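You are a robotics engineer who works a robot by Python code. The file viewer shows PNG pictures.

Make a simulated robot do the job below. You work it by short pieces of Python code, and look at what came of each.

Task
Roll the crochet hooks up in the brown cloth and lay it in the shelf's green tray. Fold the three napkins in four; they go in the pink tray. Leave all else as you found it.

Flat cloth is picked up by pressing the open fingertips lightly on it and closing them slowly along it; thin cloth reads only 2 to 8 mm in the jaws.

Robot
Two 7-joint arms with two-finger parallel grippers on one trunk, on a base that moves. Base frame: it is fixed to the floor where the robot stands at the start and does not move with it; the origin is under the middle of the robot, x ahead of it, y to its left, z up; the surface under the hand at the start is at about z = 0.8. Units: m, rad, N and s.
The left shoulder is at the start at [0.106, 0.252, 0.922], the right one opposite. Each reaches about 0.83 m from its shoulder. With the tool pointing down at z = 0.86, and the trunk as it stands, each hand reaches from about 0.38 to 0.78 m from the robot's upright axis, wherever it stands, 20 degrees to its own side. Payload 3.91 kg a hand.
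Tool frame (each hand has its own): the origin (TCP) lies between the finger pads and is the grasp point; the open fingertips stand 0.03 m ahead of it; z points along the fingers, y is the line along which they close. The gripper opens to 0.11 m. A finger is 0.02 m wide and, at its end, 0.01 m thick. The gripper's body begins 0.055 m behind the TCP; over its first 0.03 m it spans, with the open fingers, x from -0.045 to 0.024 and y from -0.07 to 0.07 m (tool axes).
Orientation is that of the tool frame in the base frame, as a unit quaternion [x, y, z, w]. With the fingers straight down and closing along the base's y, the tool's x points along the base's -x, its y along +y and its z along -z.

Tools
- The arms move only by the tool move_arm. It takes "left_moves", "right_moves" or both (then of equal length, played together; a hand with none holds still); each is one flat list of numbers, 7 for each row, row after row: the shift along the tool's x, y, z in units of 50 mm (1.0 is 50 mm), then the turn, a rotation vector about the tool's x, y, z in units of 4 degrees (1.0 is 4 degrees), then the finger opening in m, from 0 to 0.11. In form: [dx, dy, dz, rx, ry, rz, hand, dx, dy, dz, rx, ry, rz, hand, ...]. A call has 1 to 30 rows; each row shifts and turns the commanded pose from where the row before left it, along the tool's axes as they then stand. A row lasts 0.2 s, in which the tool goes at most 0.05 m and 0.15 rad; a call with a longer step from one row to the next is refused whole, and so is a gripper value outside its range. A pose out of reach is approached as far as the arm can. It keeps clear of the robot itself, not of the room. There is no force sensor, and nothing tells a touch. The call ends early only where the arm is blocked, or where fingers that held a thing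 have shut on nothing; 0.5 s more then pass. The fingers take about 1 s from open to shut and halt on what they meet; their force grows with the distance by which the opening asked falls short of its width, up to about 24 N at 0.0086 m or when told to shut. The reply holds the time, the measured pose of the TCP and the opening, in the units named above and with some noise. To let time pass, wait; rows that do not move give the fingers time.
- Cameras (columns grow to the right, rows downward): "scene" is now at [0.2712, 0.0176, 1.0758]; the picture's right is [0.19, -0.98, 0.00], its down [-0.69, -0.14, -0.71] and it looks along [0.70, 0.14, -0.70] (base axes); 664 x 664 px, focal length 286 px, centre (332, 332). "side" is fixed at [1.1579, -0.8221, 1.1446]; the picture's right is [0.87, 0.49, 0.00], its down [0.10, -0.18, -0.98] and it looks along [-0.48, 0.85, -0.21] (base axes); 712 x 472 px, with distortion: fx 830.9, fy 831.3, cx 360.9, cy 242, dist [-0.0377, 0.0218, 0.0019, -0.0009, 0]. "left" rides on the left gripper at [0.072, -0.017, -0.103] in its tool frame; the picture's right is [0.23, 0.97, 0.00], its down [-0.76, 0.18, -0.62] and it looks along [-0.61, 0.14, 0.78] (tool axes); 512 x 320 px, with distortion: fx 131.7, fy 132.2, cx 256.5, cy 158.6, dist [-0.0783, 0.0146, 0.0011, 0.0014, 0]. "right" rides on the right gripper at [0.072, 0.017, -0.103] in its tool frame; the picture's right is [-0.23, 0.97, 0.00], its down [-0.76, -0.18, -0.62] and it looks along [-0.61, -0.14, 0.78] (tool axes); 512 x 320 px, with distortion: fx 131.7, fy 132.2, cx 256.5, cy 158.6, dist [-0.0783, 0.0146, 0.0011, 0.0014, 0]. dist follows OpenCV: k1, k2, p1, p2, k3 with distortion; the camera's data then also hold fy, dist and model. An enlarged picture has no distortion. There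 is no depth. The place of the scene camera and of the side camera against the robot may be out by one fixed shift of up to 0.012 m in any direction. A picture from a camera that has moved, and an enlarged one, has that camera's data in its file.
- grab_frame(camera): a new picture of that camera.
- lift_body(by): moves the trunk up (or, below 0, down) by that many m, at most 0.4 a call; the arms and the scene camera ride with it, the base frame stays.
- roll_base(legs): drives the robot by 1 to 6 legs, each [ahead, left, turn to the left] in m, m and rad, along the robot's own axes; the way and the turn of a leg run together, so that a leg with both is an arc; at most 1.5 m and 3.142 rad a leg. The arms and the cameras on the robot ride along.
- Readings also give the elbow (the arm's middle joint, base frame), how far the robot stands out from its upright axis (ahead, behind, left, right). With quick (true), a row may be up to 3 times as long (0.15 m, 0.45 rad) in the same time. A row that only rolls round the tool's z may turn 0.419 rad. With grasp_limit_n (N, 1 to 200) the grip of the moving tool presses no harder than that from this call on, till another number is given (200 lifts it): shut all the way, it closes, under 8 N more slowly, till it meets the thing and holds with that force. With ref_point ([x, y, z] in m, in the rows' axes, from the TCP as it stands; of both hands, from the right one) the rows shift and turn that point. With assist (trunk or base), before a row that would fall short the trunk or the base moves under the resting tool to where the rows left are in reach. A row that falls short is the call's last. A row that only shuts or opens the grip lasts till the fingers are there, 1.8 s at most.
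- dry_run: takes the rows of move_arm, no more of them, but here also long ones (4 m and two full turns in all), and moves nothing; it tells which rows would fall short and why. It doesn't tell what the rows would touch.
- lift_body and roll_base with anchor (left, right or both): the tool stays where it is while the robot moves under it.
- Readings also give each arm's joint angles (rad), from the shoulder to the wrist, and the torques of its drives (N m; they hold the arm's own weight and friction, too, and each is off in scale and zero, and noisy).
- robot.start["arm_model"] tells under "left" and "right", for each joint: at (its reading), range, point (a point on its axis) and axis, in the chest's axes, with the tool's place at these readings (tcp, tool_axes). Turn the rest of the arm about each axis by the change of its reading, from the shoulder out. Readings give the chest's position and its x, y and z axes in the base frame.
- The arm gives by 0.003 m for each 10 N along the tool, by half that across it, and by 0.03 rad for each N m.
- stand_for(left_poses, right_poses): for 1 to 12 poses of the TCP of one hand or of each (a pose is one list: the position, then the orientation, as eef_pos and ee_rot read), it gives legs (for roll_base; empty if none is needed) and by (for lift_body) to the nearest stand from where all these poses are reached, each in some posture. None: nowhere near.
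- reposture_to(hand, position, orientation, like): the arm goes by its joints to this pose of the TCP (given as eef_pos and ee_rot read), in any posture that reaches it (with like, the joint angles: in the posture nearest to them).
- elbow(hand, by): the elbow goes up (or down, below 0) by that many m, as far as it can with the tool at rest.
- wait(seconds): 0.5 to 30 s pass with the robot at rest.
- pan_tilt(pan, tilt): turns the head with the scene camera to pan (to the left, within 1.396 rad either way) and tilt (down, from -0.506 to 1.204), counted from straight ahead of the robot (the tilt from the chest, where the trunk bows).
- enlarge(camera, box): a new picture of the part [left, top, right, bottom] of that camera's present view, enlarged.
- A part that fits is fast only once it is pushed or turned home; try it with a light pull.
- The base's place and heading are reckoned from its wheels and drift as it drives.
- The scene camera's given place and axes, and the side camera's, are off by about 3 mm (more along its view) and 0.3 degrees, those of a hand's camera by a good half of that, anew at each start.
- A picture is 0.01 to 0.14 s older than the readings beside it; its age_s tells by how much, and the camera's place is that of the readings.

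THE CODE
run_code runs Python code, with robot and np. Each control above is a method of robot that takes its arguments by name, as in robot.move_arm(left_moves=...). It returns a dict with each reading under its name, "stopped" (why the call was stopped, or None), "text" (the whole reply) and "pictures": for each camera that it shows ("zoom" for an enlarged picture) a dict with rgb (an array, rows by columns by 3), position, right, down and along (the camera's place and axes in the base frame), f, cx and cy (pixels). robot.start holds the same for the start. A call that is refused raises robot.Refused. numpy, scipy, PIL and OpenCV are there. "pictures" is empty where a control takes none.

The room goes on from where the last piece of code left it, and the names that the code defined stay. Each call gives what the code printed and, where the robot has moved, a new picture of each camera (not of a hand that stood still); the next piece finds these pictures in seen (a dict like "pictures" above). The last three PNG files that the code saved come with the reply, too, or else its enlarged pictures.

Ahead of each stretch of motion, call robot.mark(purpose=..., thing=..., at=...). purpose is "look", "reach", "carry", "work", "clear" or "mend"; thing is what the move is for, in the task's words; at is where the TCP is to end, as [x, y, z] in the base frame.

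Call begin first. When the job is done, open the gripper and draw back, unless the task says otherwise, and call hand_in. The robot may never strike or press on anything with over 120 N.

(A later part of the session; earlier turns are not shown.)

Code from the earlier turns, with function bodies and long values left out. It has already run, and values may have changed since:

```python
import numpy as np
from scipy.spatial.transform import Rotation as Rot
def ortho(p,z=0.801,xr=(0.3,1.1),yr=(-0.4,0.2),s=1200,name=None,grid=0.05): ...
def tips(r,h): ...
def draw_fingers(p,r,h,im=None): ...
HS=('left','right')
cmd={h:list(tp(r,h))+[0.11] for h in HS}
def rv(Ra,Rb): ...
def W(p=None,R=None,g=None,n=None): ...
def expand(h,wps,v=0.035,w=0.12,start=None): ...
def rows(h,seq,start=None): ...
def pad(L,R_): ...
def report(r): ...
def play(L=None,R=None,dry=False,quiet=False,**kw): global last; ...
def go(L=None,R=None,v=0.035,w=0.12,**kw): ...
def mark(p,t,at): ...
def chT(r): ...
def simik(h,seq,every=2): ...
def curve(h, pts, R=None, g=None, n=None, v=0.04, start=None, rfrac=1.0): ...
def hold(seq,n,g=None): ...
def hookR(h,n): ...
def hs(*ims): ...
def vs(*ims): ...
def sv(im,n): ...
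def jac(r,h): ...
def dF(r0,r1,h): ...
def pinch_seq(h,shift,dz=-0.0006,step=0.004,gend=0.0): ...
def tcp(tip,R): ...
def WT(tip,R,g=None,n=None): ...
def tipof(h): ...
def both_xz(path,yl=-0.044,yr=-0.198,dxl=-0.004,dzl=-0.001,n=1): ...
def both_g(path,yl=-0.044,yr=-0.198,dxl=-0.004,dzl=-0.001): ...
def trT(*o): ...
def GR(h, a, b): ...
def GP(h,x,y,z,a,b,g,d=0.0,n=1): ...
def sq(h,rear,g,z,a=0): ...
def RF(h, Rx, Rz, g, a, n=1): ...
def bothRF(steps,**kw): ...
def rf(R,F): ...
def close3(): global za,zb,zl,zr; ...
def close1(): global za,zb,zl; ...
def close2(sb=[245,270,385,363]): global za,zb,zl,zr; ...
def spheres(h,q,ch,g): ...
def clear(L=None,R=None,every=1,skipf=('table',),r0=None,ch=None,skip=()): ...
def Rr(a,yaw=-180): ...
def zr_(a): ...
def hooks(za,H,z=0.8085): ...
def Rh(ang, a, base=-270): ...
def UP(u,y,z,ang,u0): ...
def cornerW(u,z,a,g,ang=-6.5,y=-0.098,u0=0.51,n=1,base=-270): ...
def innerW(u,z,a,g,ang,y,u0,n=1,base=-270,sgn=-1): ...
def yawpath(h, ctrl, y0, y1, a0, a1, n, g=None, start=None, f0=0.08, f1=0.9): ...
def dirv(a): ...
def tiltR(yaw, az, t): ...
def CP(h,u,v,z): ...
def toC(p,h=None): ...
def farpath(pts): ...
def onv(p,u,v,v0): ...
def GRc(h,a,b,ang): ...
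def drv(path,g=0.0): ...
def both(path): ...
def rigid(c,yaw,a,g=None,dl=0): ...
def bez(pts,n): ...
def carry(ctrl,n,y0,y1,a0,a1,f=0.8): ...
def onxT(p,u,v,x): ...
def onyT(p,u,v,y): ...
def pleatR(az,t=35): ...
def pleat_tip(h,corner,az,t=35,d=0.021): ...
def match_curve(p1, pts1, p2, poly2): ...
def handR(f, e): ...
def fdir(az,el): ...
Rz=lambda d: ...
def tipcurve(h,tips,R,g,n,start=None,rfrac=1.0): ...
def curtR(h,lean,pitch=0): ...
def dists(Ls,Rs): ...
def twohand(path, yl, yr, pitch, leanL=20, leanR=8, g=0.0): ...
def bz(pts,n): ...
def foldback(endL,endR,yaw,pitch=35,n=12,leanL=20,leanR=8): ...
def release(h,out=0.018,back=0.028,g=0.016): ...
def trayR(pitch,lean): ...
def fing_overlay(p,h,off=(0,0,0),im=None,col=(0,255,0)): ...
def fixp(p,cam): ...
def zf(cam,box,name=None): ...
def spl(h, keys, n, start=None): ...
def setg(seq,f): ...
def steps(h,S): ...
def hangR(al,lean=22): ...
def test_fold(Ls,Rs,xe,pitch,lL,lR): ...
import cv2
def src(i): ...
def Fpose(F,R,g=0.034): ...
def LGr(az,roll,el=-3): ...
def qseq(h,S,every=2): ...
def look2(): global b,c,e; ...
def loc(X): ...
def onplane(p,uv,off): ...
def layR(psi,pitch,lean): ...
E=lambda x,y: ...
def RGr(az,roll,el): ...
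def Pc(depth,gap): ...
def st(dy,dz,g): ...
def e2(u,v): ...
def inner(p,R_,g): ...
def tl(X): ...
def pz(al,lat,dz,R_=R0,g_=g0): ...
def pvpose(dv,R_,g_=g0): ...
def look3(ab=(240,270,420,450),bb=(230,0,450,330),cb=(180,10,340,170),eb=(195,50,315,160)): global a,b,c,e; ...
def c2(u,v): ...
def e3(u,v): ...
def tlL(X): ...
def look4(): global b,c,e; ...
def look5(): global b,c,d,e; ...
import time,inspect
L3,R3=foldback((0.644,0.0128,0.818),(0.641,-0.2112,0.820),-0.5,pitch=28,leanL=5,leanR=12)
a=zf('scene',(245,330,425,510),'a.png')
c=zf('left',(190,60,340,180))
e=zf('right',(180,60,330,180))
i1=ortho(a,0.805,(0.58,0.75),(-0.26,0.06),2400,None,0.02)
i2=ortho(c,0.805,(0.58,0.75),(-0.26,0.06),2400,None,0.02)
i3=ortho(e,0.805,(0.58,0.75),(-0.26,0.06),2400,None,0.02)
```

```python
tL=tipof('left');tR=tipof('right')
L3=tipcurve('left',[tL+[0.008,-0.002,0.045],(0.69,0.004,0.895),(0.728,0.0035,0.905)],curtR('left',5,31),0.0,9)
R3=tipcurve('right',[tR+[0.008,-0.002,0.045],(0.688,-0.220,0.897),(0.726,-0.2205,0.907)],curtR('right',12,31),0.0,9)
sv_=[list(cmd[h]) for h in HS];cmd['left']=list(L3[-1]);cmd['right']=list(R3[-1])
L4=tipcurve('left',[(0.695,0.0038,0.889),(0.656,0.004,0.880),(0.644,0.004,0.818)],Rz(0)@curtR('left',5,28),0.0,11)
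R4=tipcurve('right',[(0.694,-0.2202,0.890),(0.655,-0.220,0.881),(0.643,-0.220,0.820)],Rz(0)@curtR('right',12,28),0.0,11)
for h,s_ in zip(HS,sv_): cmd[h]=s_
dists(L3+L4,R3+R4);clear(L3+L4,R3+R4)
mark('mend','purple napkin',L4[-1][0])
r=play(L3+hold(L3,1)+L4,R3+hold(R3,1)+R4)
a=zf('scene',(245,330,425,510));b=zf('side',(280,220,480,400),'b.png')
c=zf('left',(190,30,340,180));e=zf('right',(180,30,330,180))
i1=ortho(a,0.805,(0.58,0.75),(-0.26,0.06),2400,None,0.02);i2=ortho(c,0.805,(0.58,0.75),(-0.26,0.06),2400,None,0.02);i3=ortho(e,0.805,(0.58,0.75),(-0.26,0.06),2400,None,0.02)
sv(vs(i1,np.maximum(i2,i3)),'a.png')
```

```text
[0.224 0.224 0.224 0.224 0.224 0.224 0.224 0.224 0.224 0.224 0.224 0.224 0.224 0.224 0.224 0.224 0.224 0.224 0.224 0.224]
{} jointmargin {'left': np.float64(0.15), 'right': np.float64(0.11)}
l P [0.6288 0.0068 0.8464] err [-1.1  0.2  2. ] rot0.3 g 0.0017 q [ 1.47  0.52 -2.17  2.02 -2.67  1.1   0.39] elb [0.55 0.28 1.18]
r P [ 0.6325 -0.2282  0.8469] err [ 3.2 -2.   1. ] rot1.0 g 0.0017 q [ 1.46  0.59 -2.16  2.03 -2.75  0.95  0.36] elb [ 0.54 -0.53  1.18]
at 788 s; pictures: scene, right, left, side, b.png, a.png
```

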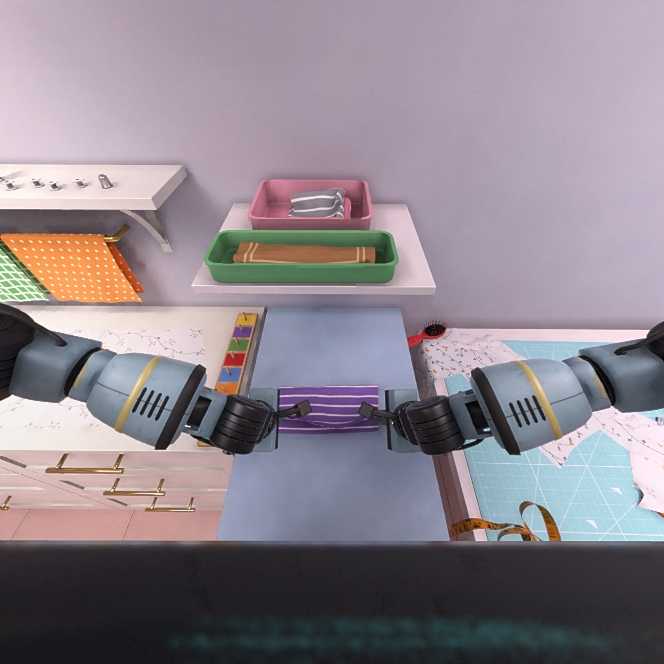

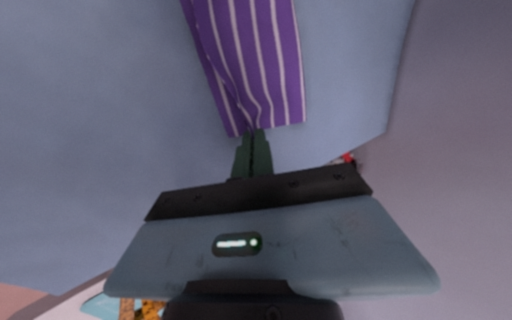

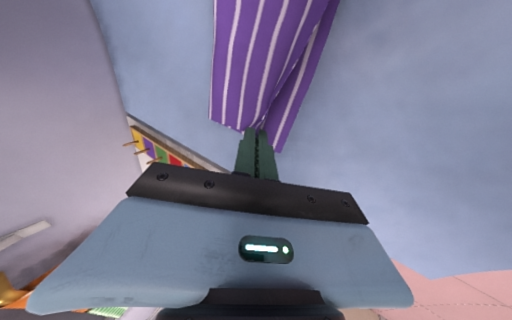

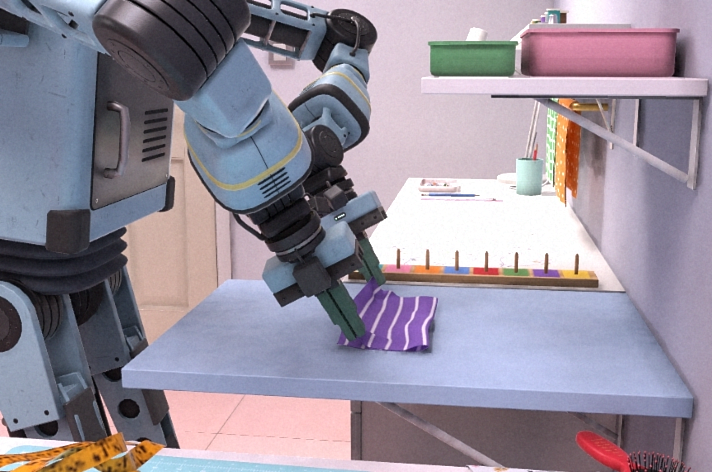

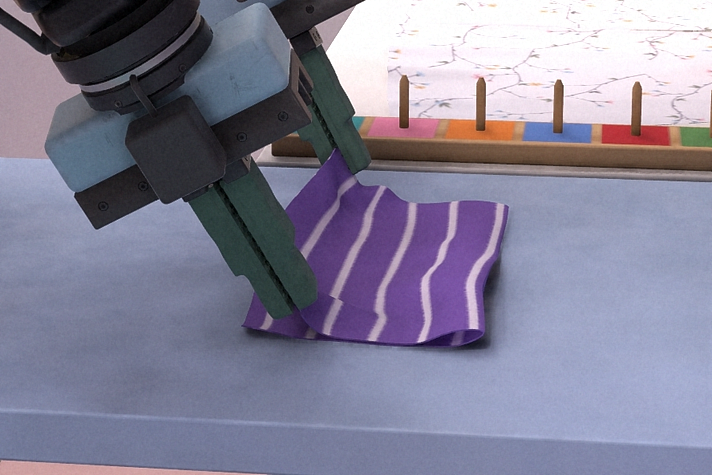

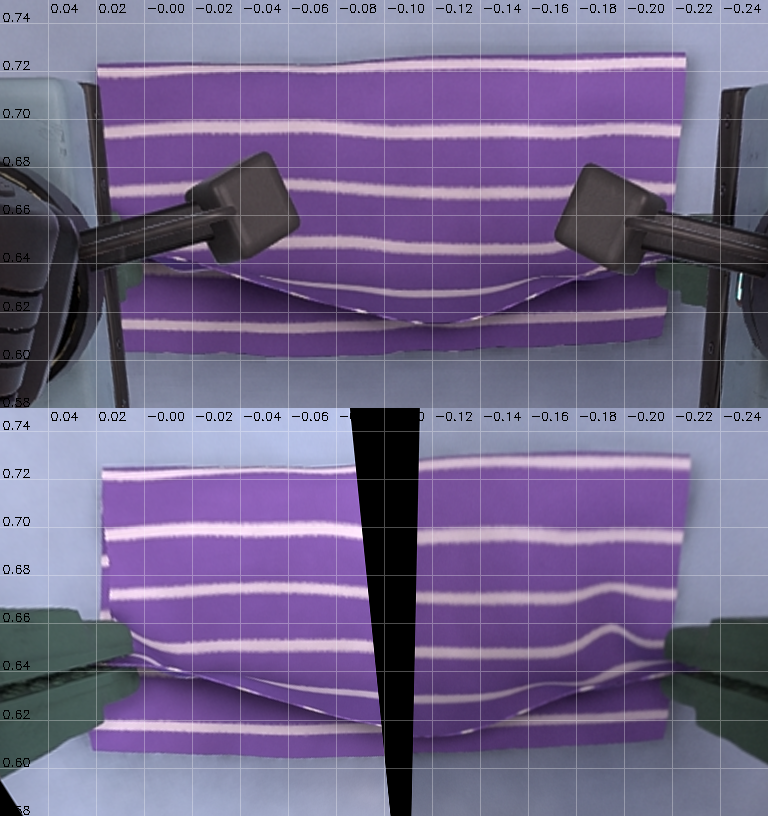

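```python
L4=release('left');R4=release('right')
RP=pleatR(0,30)
tl_=L4[-1][0]+0.03*L4[-1][1][:,2]
L4+=tipcurve('left',[tl_+[0.005,0.005,0.05],(0.666,-0.095,0.92),(0.673,-0.108,0.865)],RP,0.074,14,start=L4[-1])
R4+=tipcurve('right',[(0.632,-0.27,0.89),(0.63,-0.31,0.93)],curtR('right',20,20),0.03,7,start=R4[-1])
steps('left',L4);clear(L4,R4)
mark('clear','purple napkin',L4[-1][0])
r=play(L4,R4)
b=zf('side',(300,240,480,380),'b.png');c=zf('left',(130,40,390,240),'c.png');e=zf('right',(190,0,300,125))
i1=ortho(c,0.805,(0.57,0.77),(-0.26,0.05),2200,None,0.02);i2=ortho(e,0.805,(0.57,0.77),(-0.26,0.05),2200,None,0.02)
sv(hs(i1,i2),'a.png')
```

```text
left max step 0.015 rot 0.134
{} jointmargin {'left': np.float64(0.17), 'right': np.float64(0.13)}
l P [ 0.6577 -0.1078  0.8927] err [-0.3  0.2  1.7] rot0.7 g 0.0739 q [ 1.19  0.26 -1.66  1.82 -2.62  1.51  1.64] elb [0.55 0.2  1.1 ]
r P [ 0.6244 -0.3219  0.9571] err [ 4.1 -1.6  0.6] rot0.7 g 0.0297 q [ 1.78  1.05 -2.16  2.25 -2.18  0.72 -0.21] elb [ 0.45 -0.64  1.26]
at 792 s; pictures: scene, right, left, side, b.png, c.png, a.png
```

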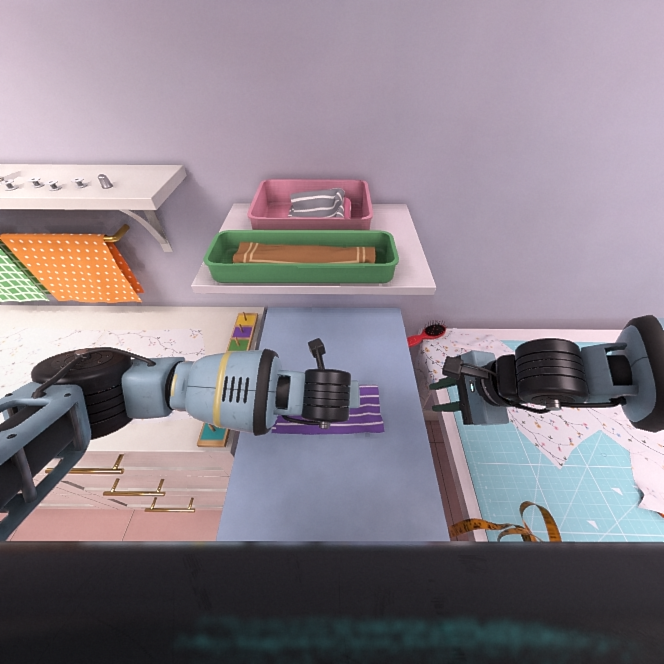

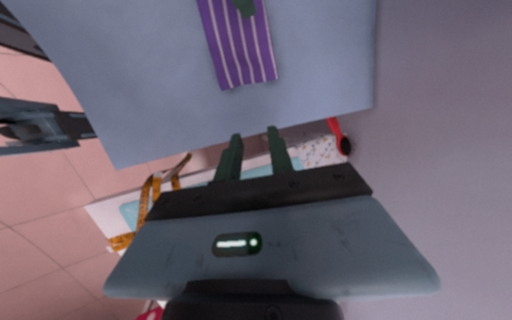

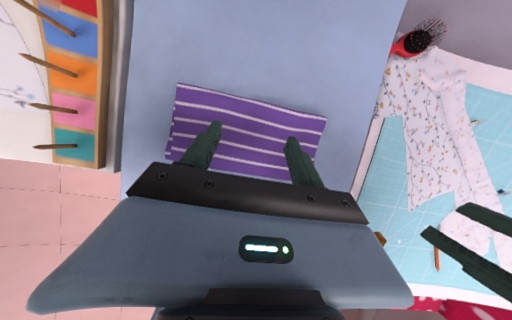

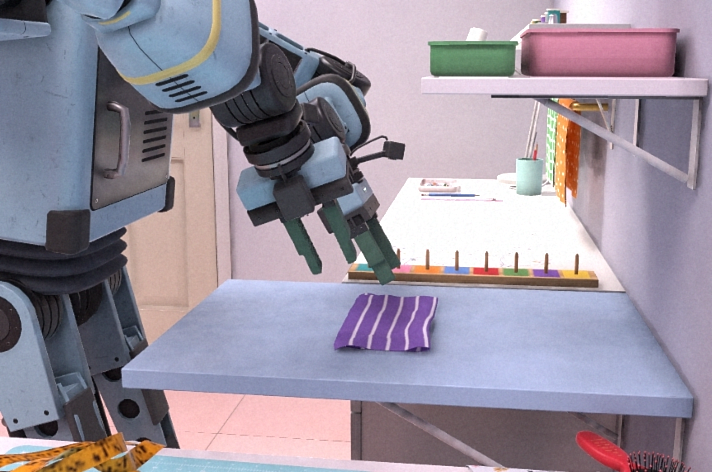

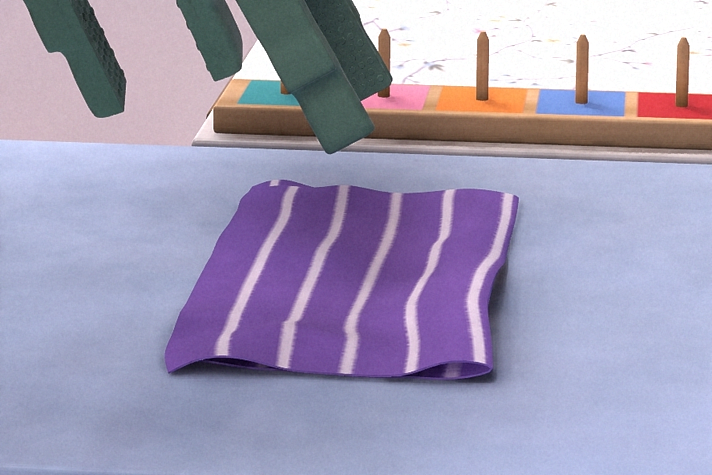

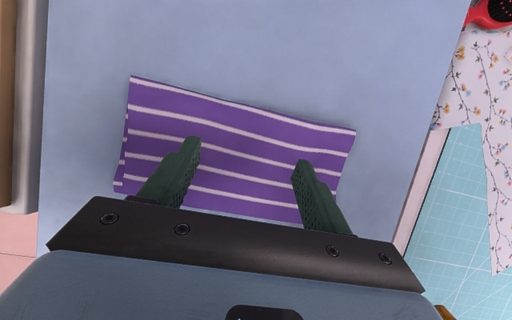

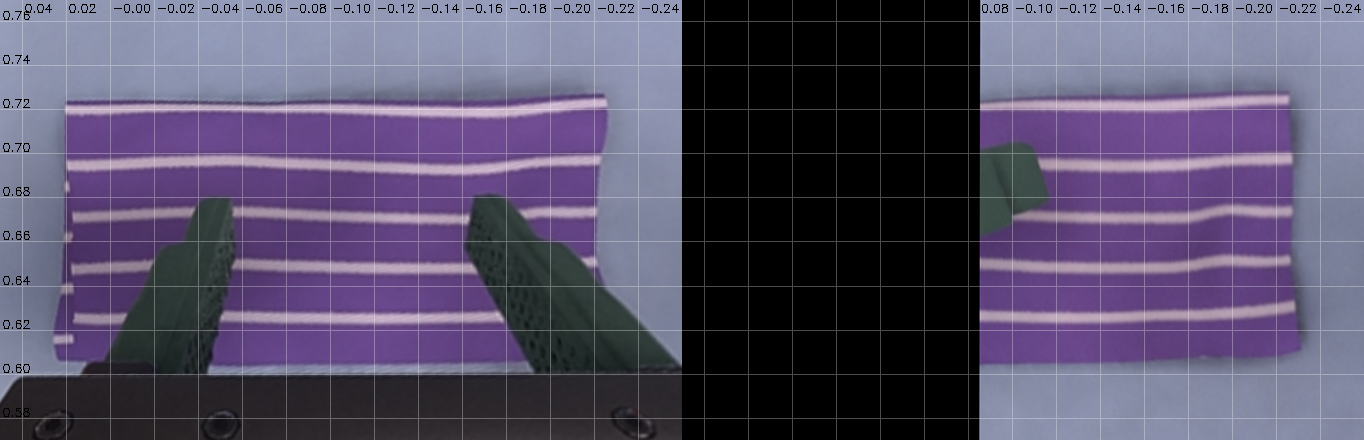

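```python
RP=Rot.from_euler('x',0.3,degrees=True).as_matrix()@pleatR(0,30);ey=dirv(90)
tp0=pleat_tip('left',np.array([0.6805,-0.1067]),0,30,0.0);tp0[2]-=0.0033;print(tp0)
Ls=tipcurve('left',[tp0+[0,0,0.03],tp0+[0,0,0.008]],RP,0.074,4)
Ls+=[(tcp(tp0+[0,0,0.003],RP),RP,0.074),(tcp(tp0,RP),RP,0.074)]
clear(Ls,None)
mark('reach','purple napkin',Ls[-1][0])
r=play(Ls,None)
c=zf('left',(110,40,410,220));b=zf('side',(320,270,450,370),'b.png')
i1=ortho(c,0.804,(0.62,0.75),(-0.24,0.04),3600,None,0.01);sv(i1,'a.png')
```

```text
[ 0.6884 -0.1067  0.8014]
{} jointmargin {'left': np.float64(0.32)}
l P [ 0.6731 -0.1062  0.8323] err [-0.3  0.7  4.9] rot0.4 g 0.0739 q [ 1.11  0.23 -1.7   1.64 -2.7   1.37  1.61] elb [0.53 0.19 1.08]
r P [ 0.6242 -0.3219  0.9574] err [ 3.8 -1.6  0.9] rot0.7 g 0.0297 q [ 1.78  1.05 -2.16  2.25 -2.18  0.72 -0.21] elb [ 0.45 -0.64  1.26]
at 794 s; pictures: scene, left, side, b.png, a.png
```

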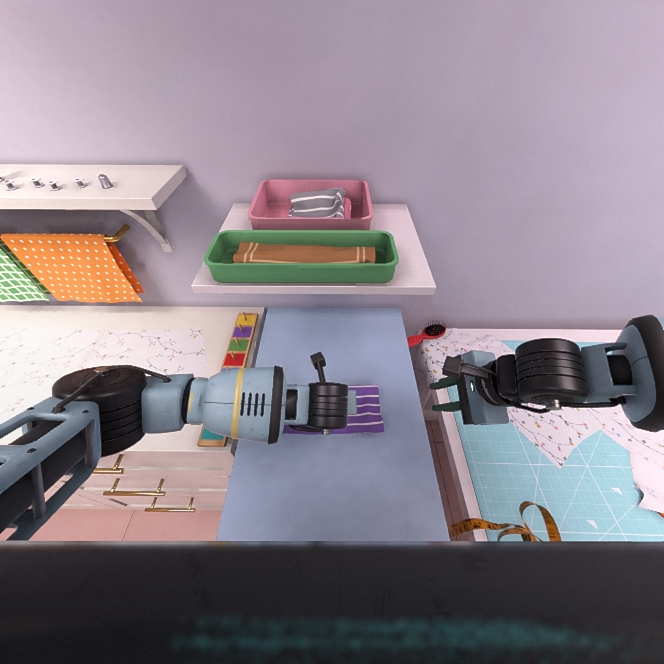

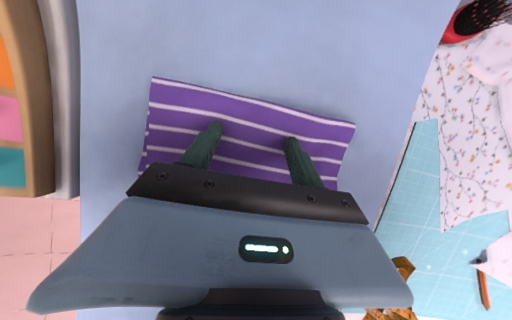

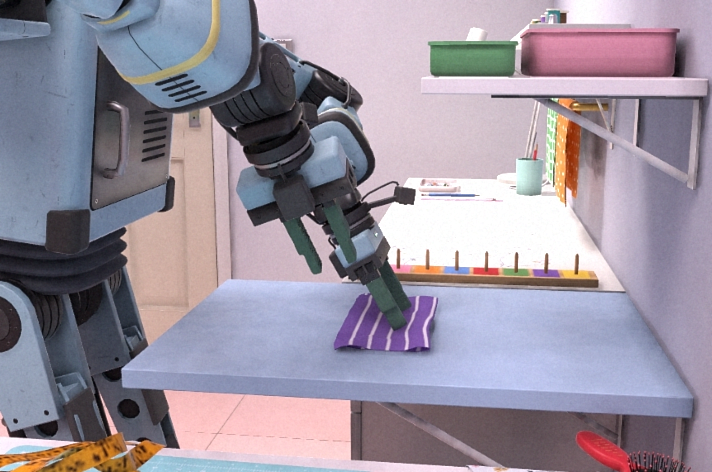

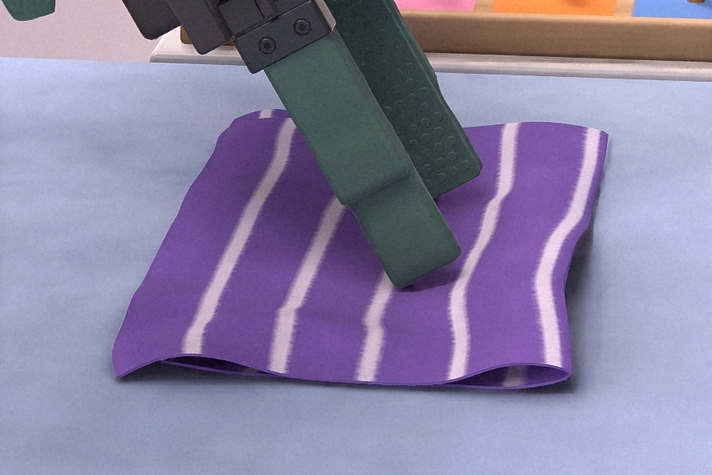

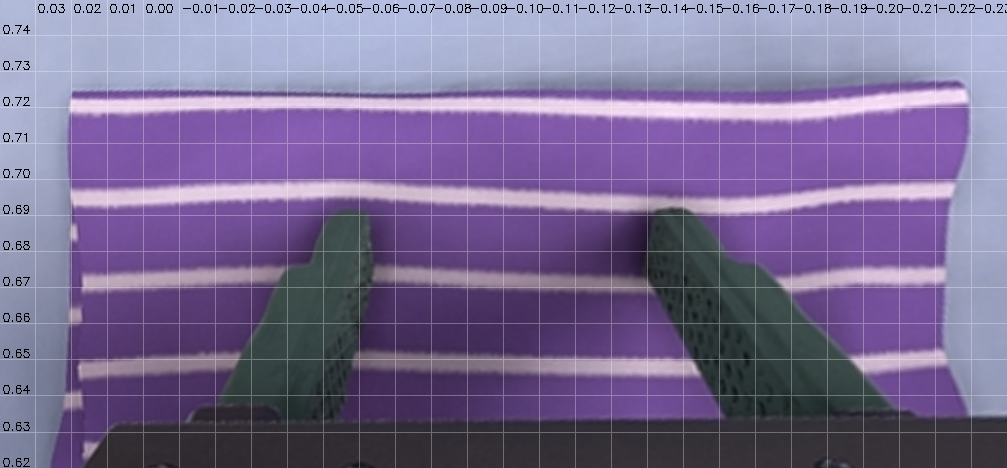

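```python
Ls=[(tcp(tp0,RP),RP,g_) for g_ in np.linspace(0.070,0.022,13)]
mark('work','purple napkin',Ls[-1][0])
r=play(Ls,None)
b=zf('side',(335,280,445,360),'b.png');e=zf('right',(205,0,285,100))
c=zf('left',(215,85,305,165));sv(vs(cv2.resize(np.clip(c['rgb']*1.3,0,255).astype(np.uint8),None,fx=2,fy=2,interpolation=cv2.INTER_CUBIC),cv2.resize(e['rgb'],None,fx=2,fy=2,interpolation=cv2.INTER_CUBIC)),'c.png')
a=zf('scene',(280,375,390,445),'a.png')
```

```text
l P [ 0.673  -0.1071  0.8323] err [-0.4 -0.3  4.9] rot0.3 g 0.0221 q [ 1.11  0.23 -1.7   1.64 -2.7   1.37  1.61] elb [0.53 0.19 1.07]
r P [ 0.624  -0.322   0.9572] err [ 3.7 -1.8  0.7] rot0.7 g 0.0297 q [ 1.78  1.05 -2.16  2.25 -2.18  0.72 -0.21] elb [ 0.45 -0.64  1.26]
at 799 s; pictures: scene, left, side, b.png, c.png, a.png
```

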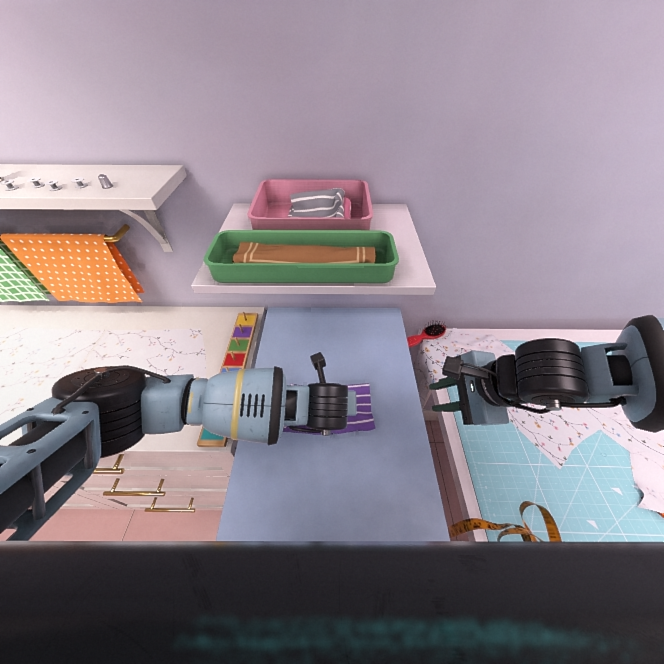

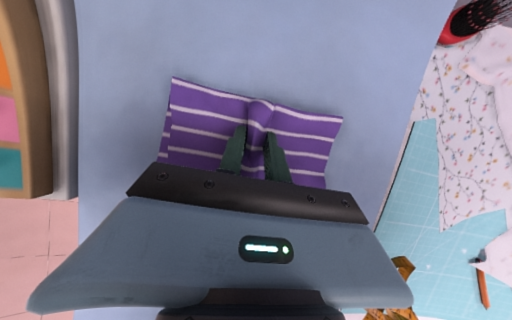

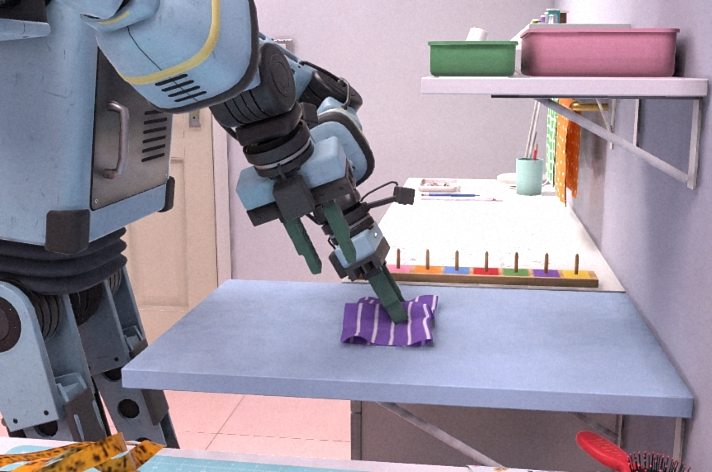

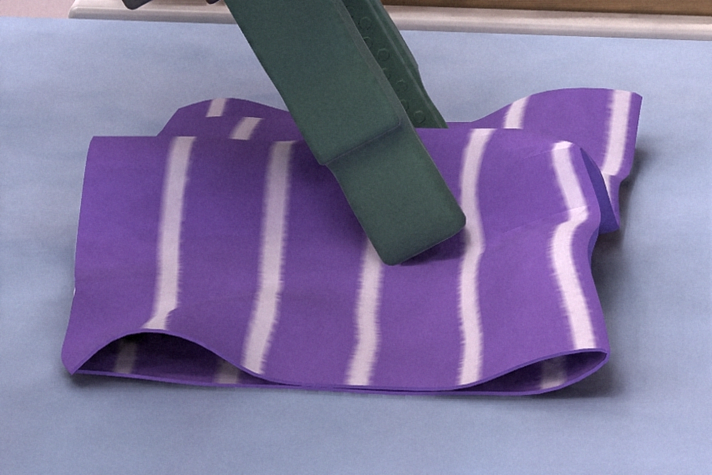

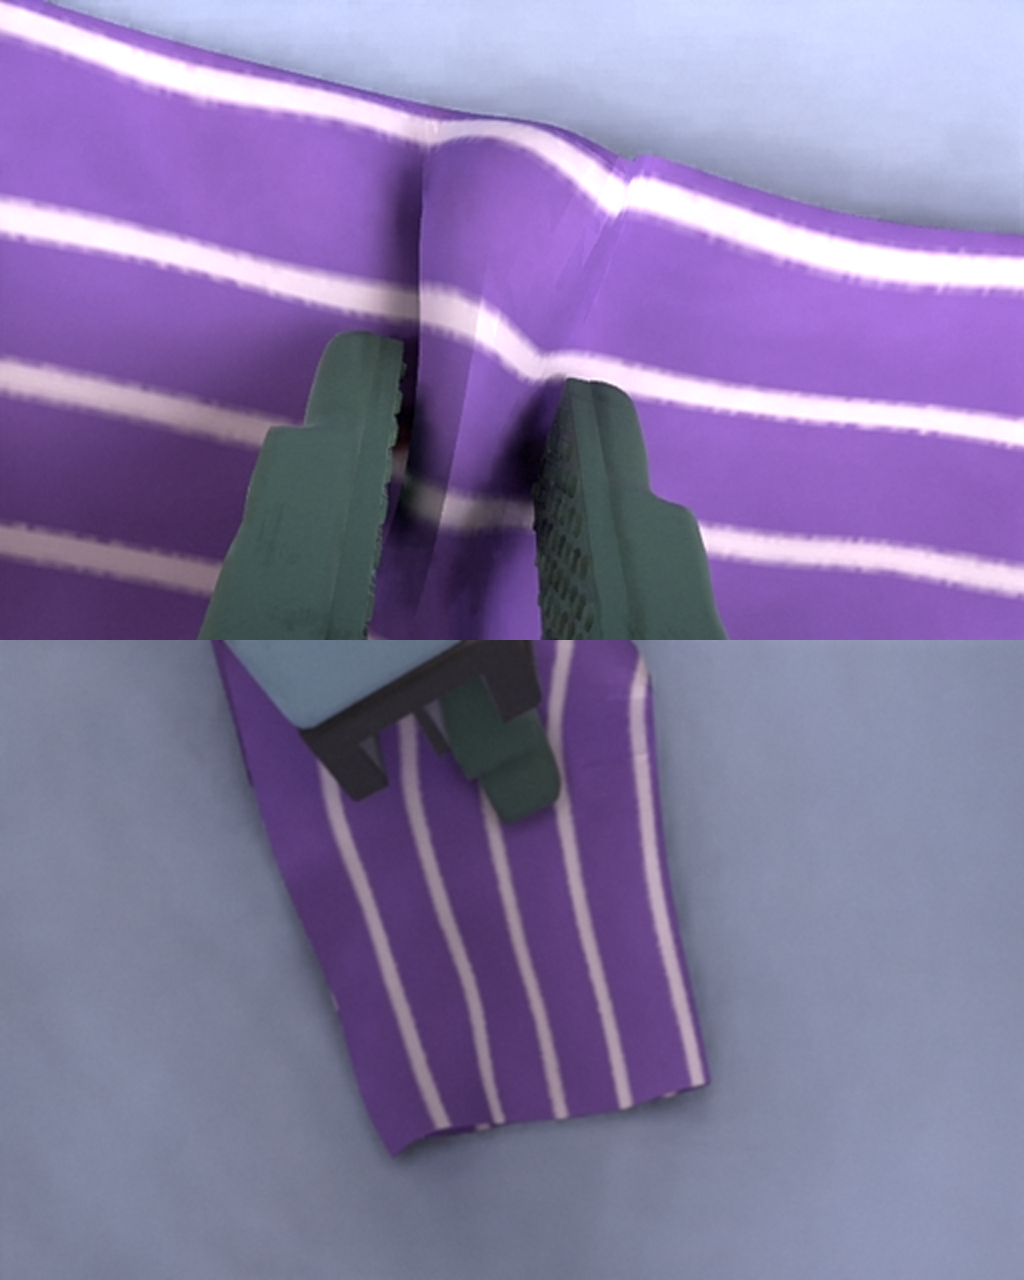

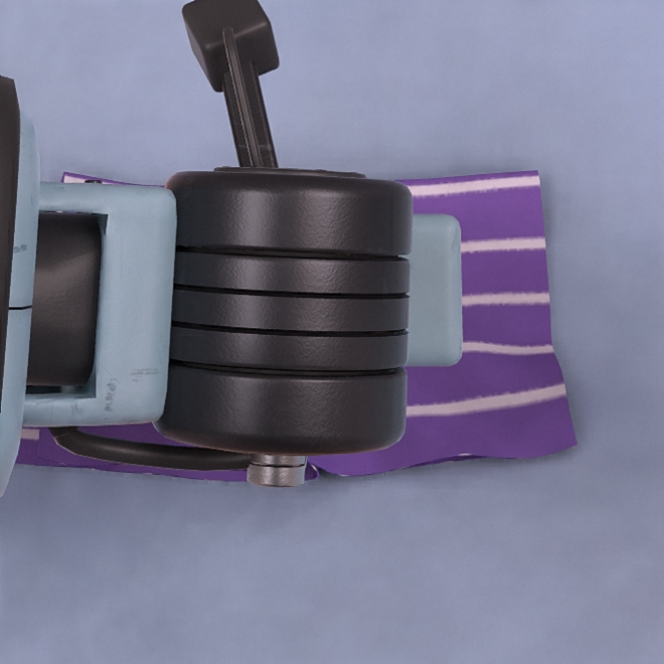

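```python
Ls=[(tcp(tp0+[0,0,dz_],RP),RP,g_) for dz_,g_ in [(0.0,0.019),(0.001,0.0158),(0.002,0.0125),(0.0035,0.0125),(0.0035,0.0),(0.0035,0.0),(0.0038,0.0),(0.0038,0.0)]]
r=play(Ls,None)
b=zf('side',(335,280,445,360),'b.png')
c=zf('left',(215,85,305,165));sv(cv2.resize(np.clip(c['rgb']*1.3,0,255).astype(np.uint8),None,fx=2,fy=2,interpolation=cv2.INTER_CUBIC),'c.png')
```

```text
l P [ 0.6732 -0.1062  0.8331] err [-0.3  0.6  1.9] rot0.3 g 0.0025 q [ 1.12  0.23 -1.72  1.64 -2.69  1.36  1.62] elb [0.54 0.19 1.08]
r P [ 0.6245 -0.322   0.9573] err [ 4.1 -1.7  0.8] rot0.7 g 0.0297 q [ 1.78  1.05 -2.16  2.25 -2.18  0.72 -0.21] elb [ 0.45 -0.64  1.26]
at 801 s; pictures: scene, left, side, b.png, c.png
```

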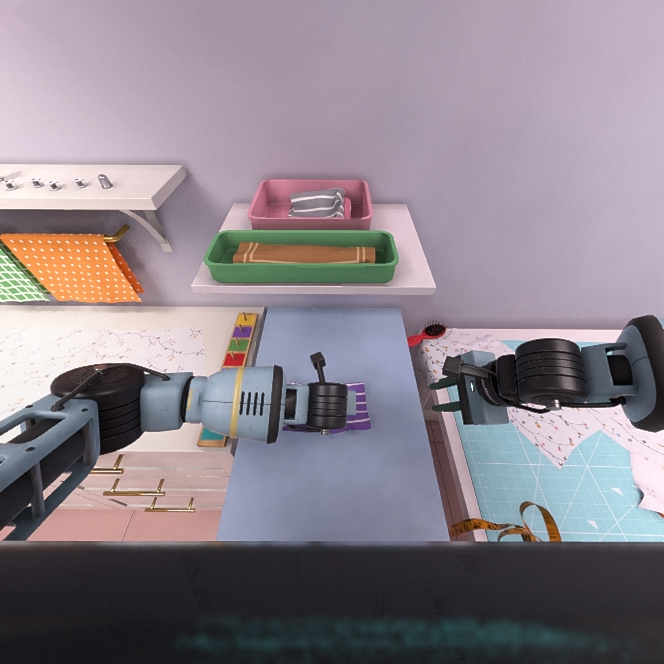

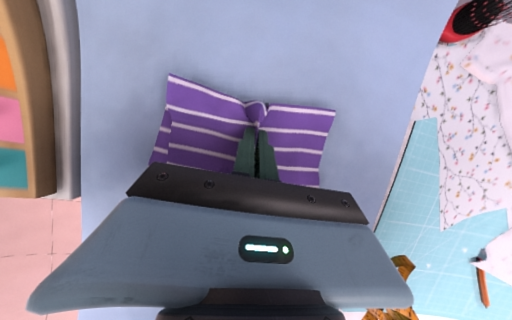

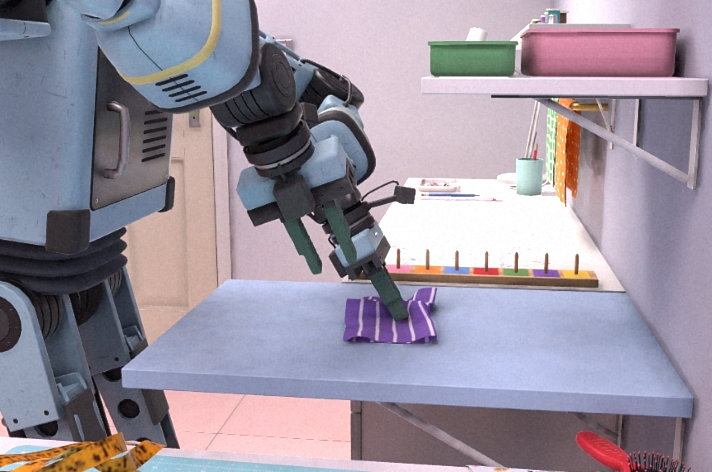

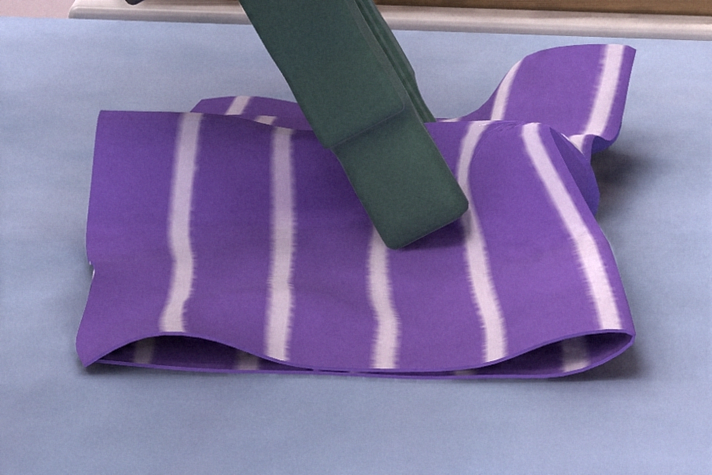

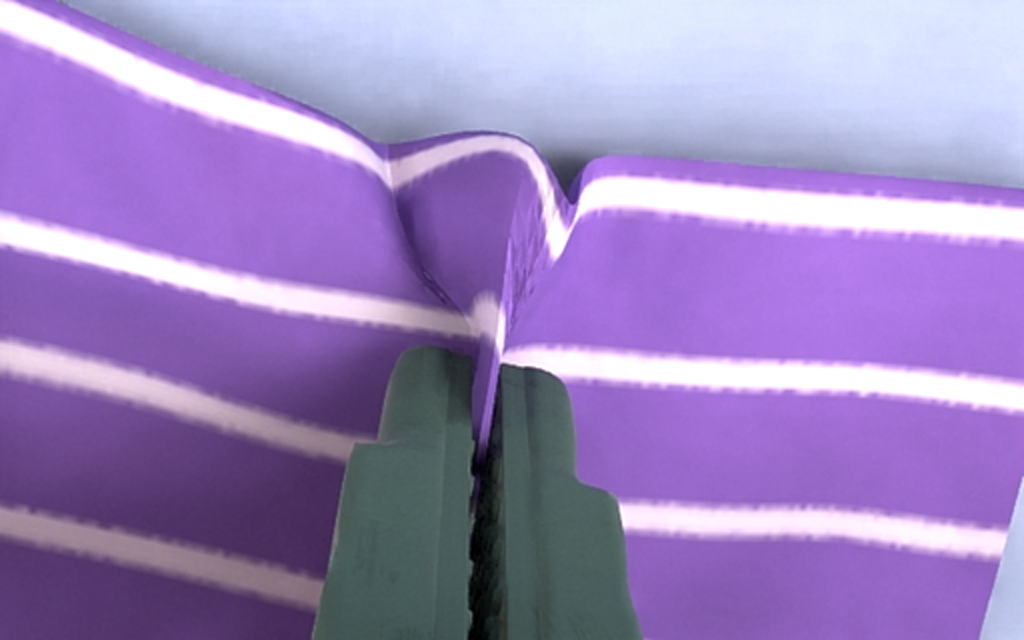

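```python
t0=tipof('left')
Ls=tipcurve('left',[t0+[0,0,0.03],t0+[-0.006,0,0.06]],RP,0.0,7)
mark('carry','purple napkin',Ls[-1][0])
r=play(Ls,None)
b=zf('side',(290,220,470,365),'b.png');c=zf('left',(150,40,370,200));e=zf('right',(170,0,330,130));sv(hs(c['rgb'],e['rgb']),'c.png')
```

```text
l P [ 0.6665 -0.1055  0.8932] err [-1.   1.4  2. ] rot0.3 g 0.0025 q [ 1.19  0.26 -1.65  1.8  -2.61  1.5   1.61] elb [0.55 0.2  1.1 ]
r P [ 0.6244 -0.322   0.9571] err [ 4.  -1.7  0.6] rot0.7 g 0.0297 q [ 1.78  1.05 -2.16  2.25 -2.18  0.72 -0.21] elb [ 0.45 -0.64  1.26]
at 803 s; pictures: scene, left, side, b.png, c.png
```

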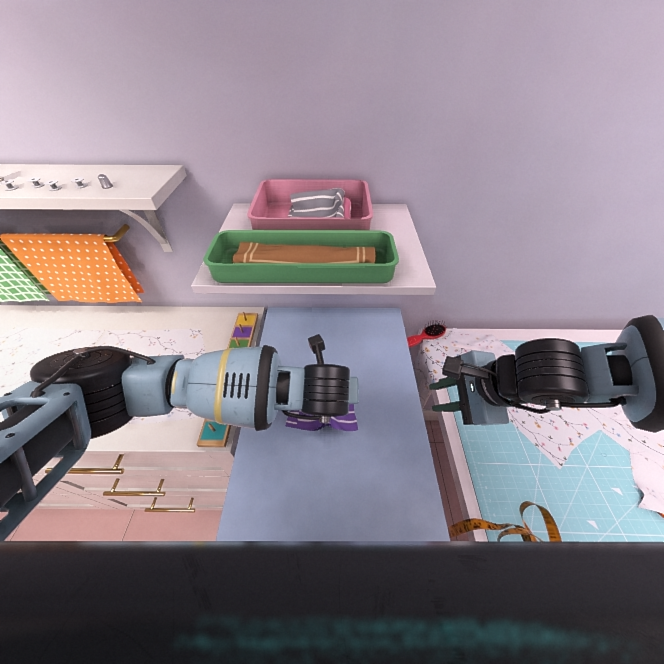

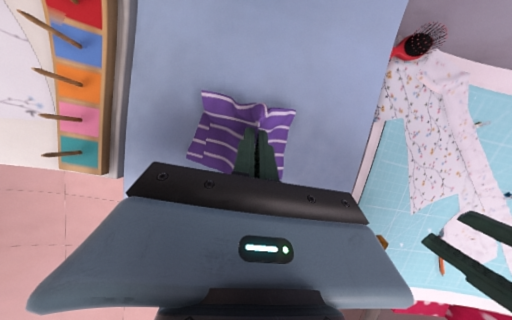

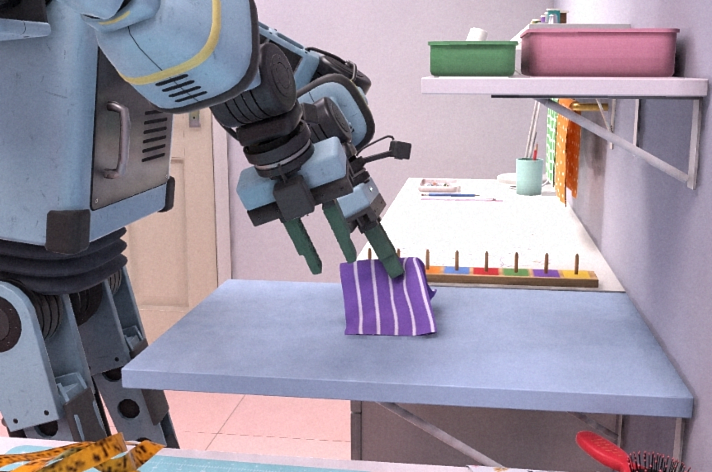

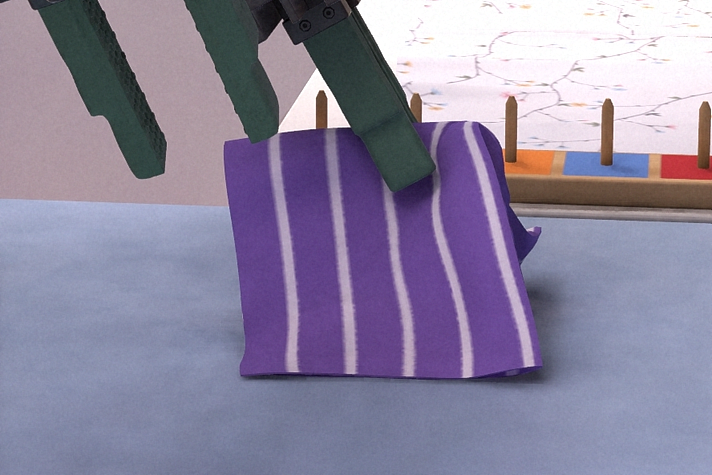

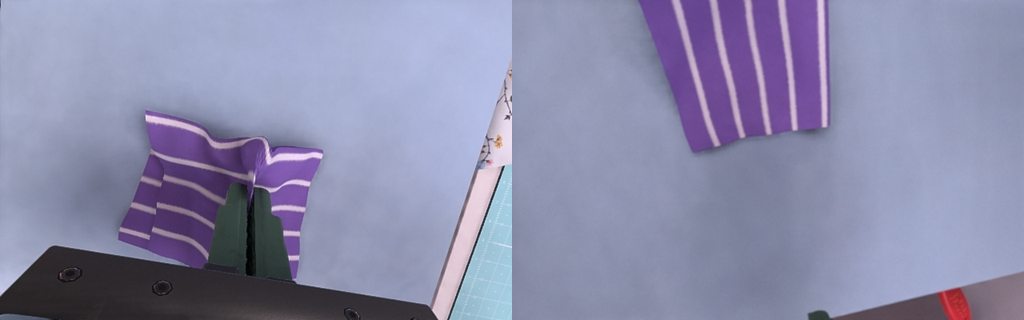

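```python
a=zf('scene',(280,385,370,445),'a.png');c=zf('left',(175,80,305,190));sv(cv2.resize(np.clip(c['rgb']*1.2,0,255).astype(np.uint8),None,fx=2,fy=2,interpolation=cv2.INTER_CUBIC),'c.png')
b=zf('side',(330,245,450,345),'b.png')
```

```text
at 803 s; pictures: a.png, c.png, b.png
```

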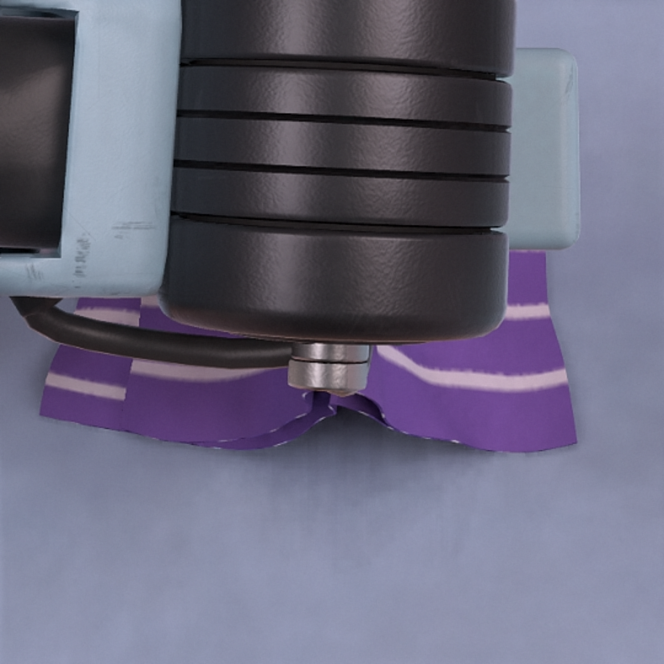

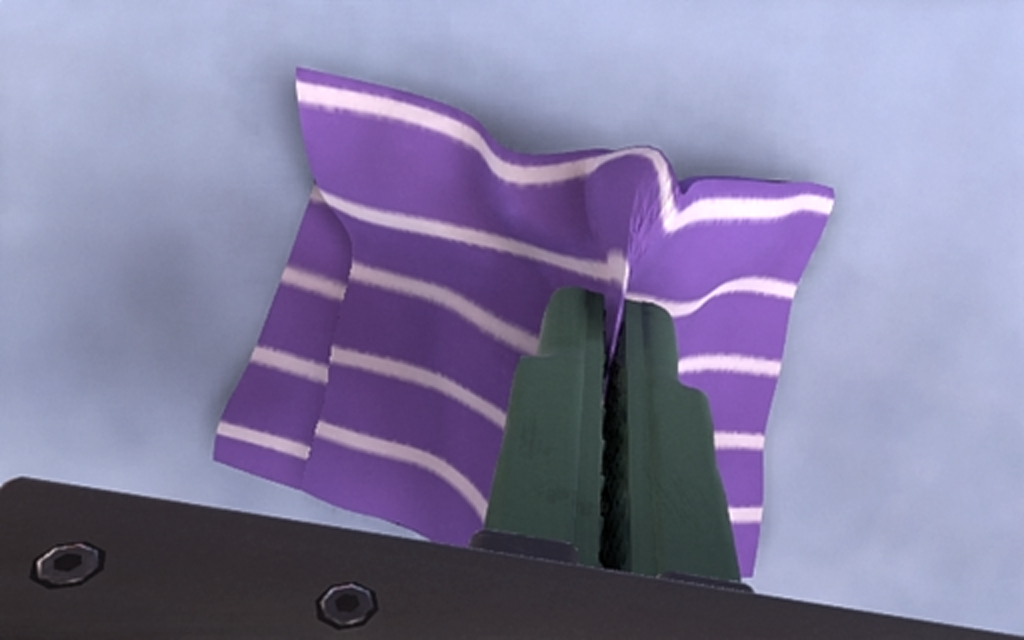

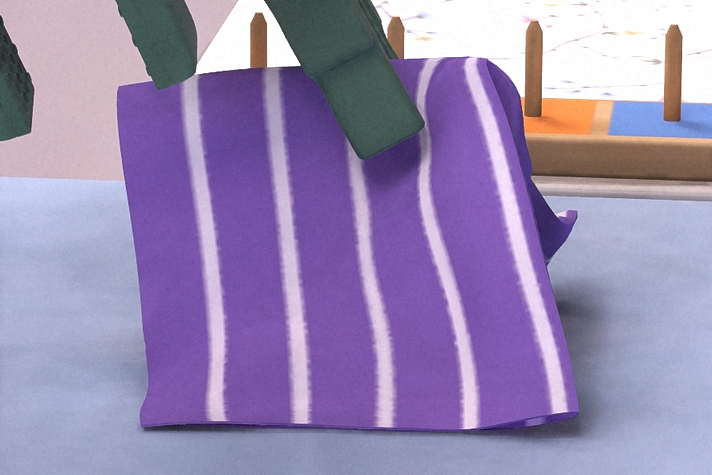

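```python
t0=tipof('left')
Ls=tipcurve('left',[t0+[-0.012,0,0.09],(0.615,-0.10,1.03),(0.61,-0.09,1.19)],trayR(37,0),0.0,22)
clear(Ls,None);steps('left',Ls)
mark('carry','purple napkin',Ls[-1][0])
r=play(Ls,None);time.sleep(1.5)
b=zf('side',(230,0,450,200),'b.png');c=zf('left',(150,40,370,200));a=zf('scene',(180,150,480,450),'a.png');sv(cv2.resize(c['rgb'],None,fx=2,fy=2,interpolation=cv2.INTER_CUBIC),'c.png')
```

```text
{('left', 'shelf'): (np.float64(0.034), 5, 'cam')} jointmargin {'left': np.float64(0.25)}
left max step 0.018 rot 0.007
l P [ 0.592  -0.0884  1.2165] err [0.1 1.6 2.5] rot0.3 g 0.0025 q [ 2.05  0.29 -1.48  2.24 -1.78  1.74  1.91] elb [0.57 0.21 1.38]
r P [ 0.6243 -0.3221  0.9571] err [ 4.  -1.8  0.6] rot0.7 g 0.0297 q [ 1.78  1.05 -2.16  2.25 -2.18  0.72 -0.21] elb [ 0.45 -0.64  1.26]
at 808 s; pictures: scene, left, side, b.png, a.png, c.png
```

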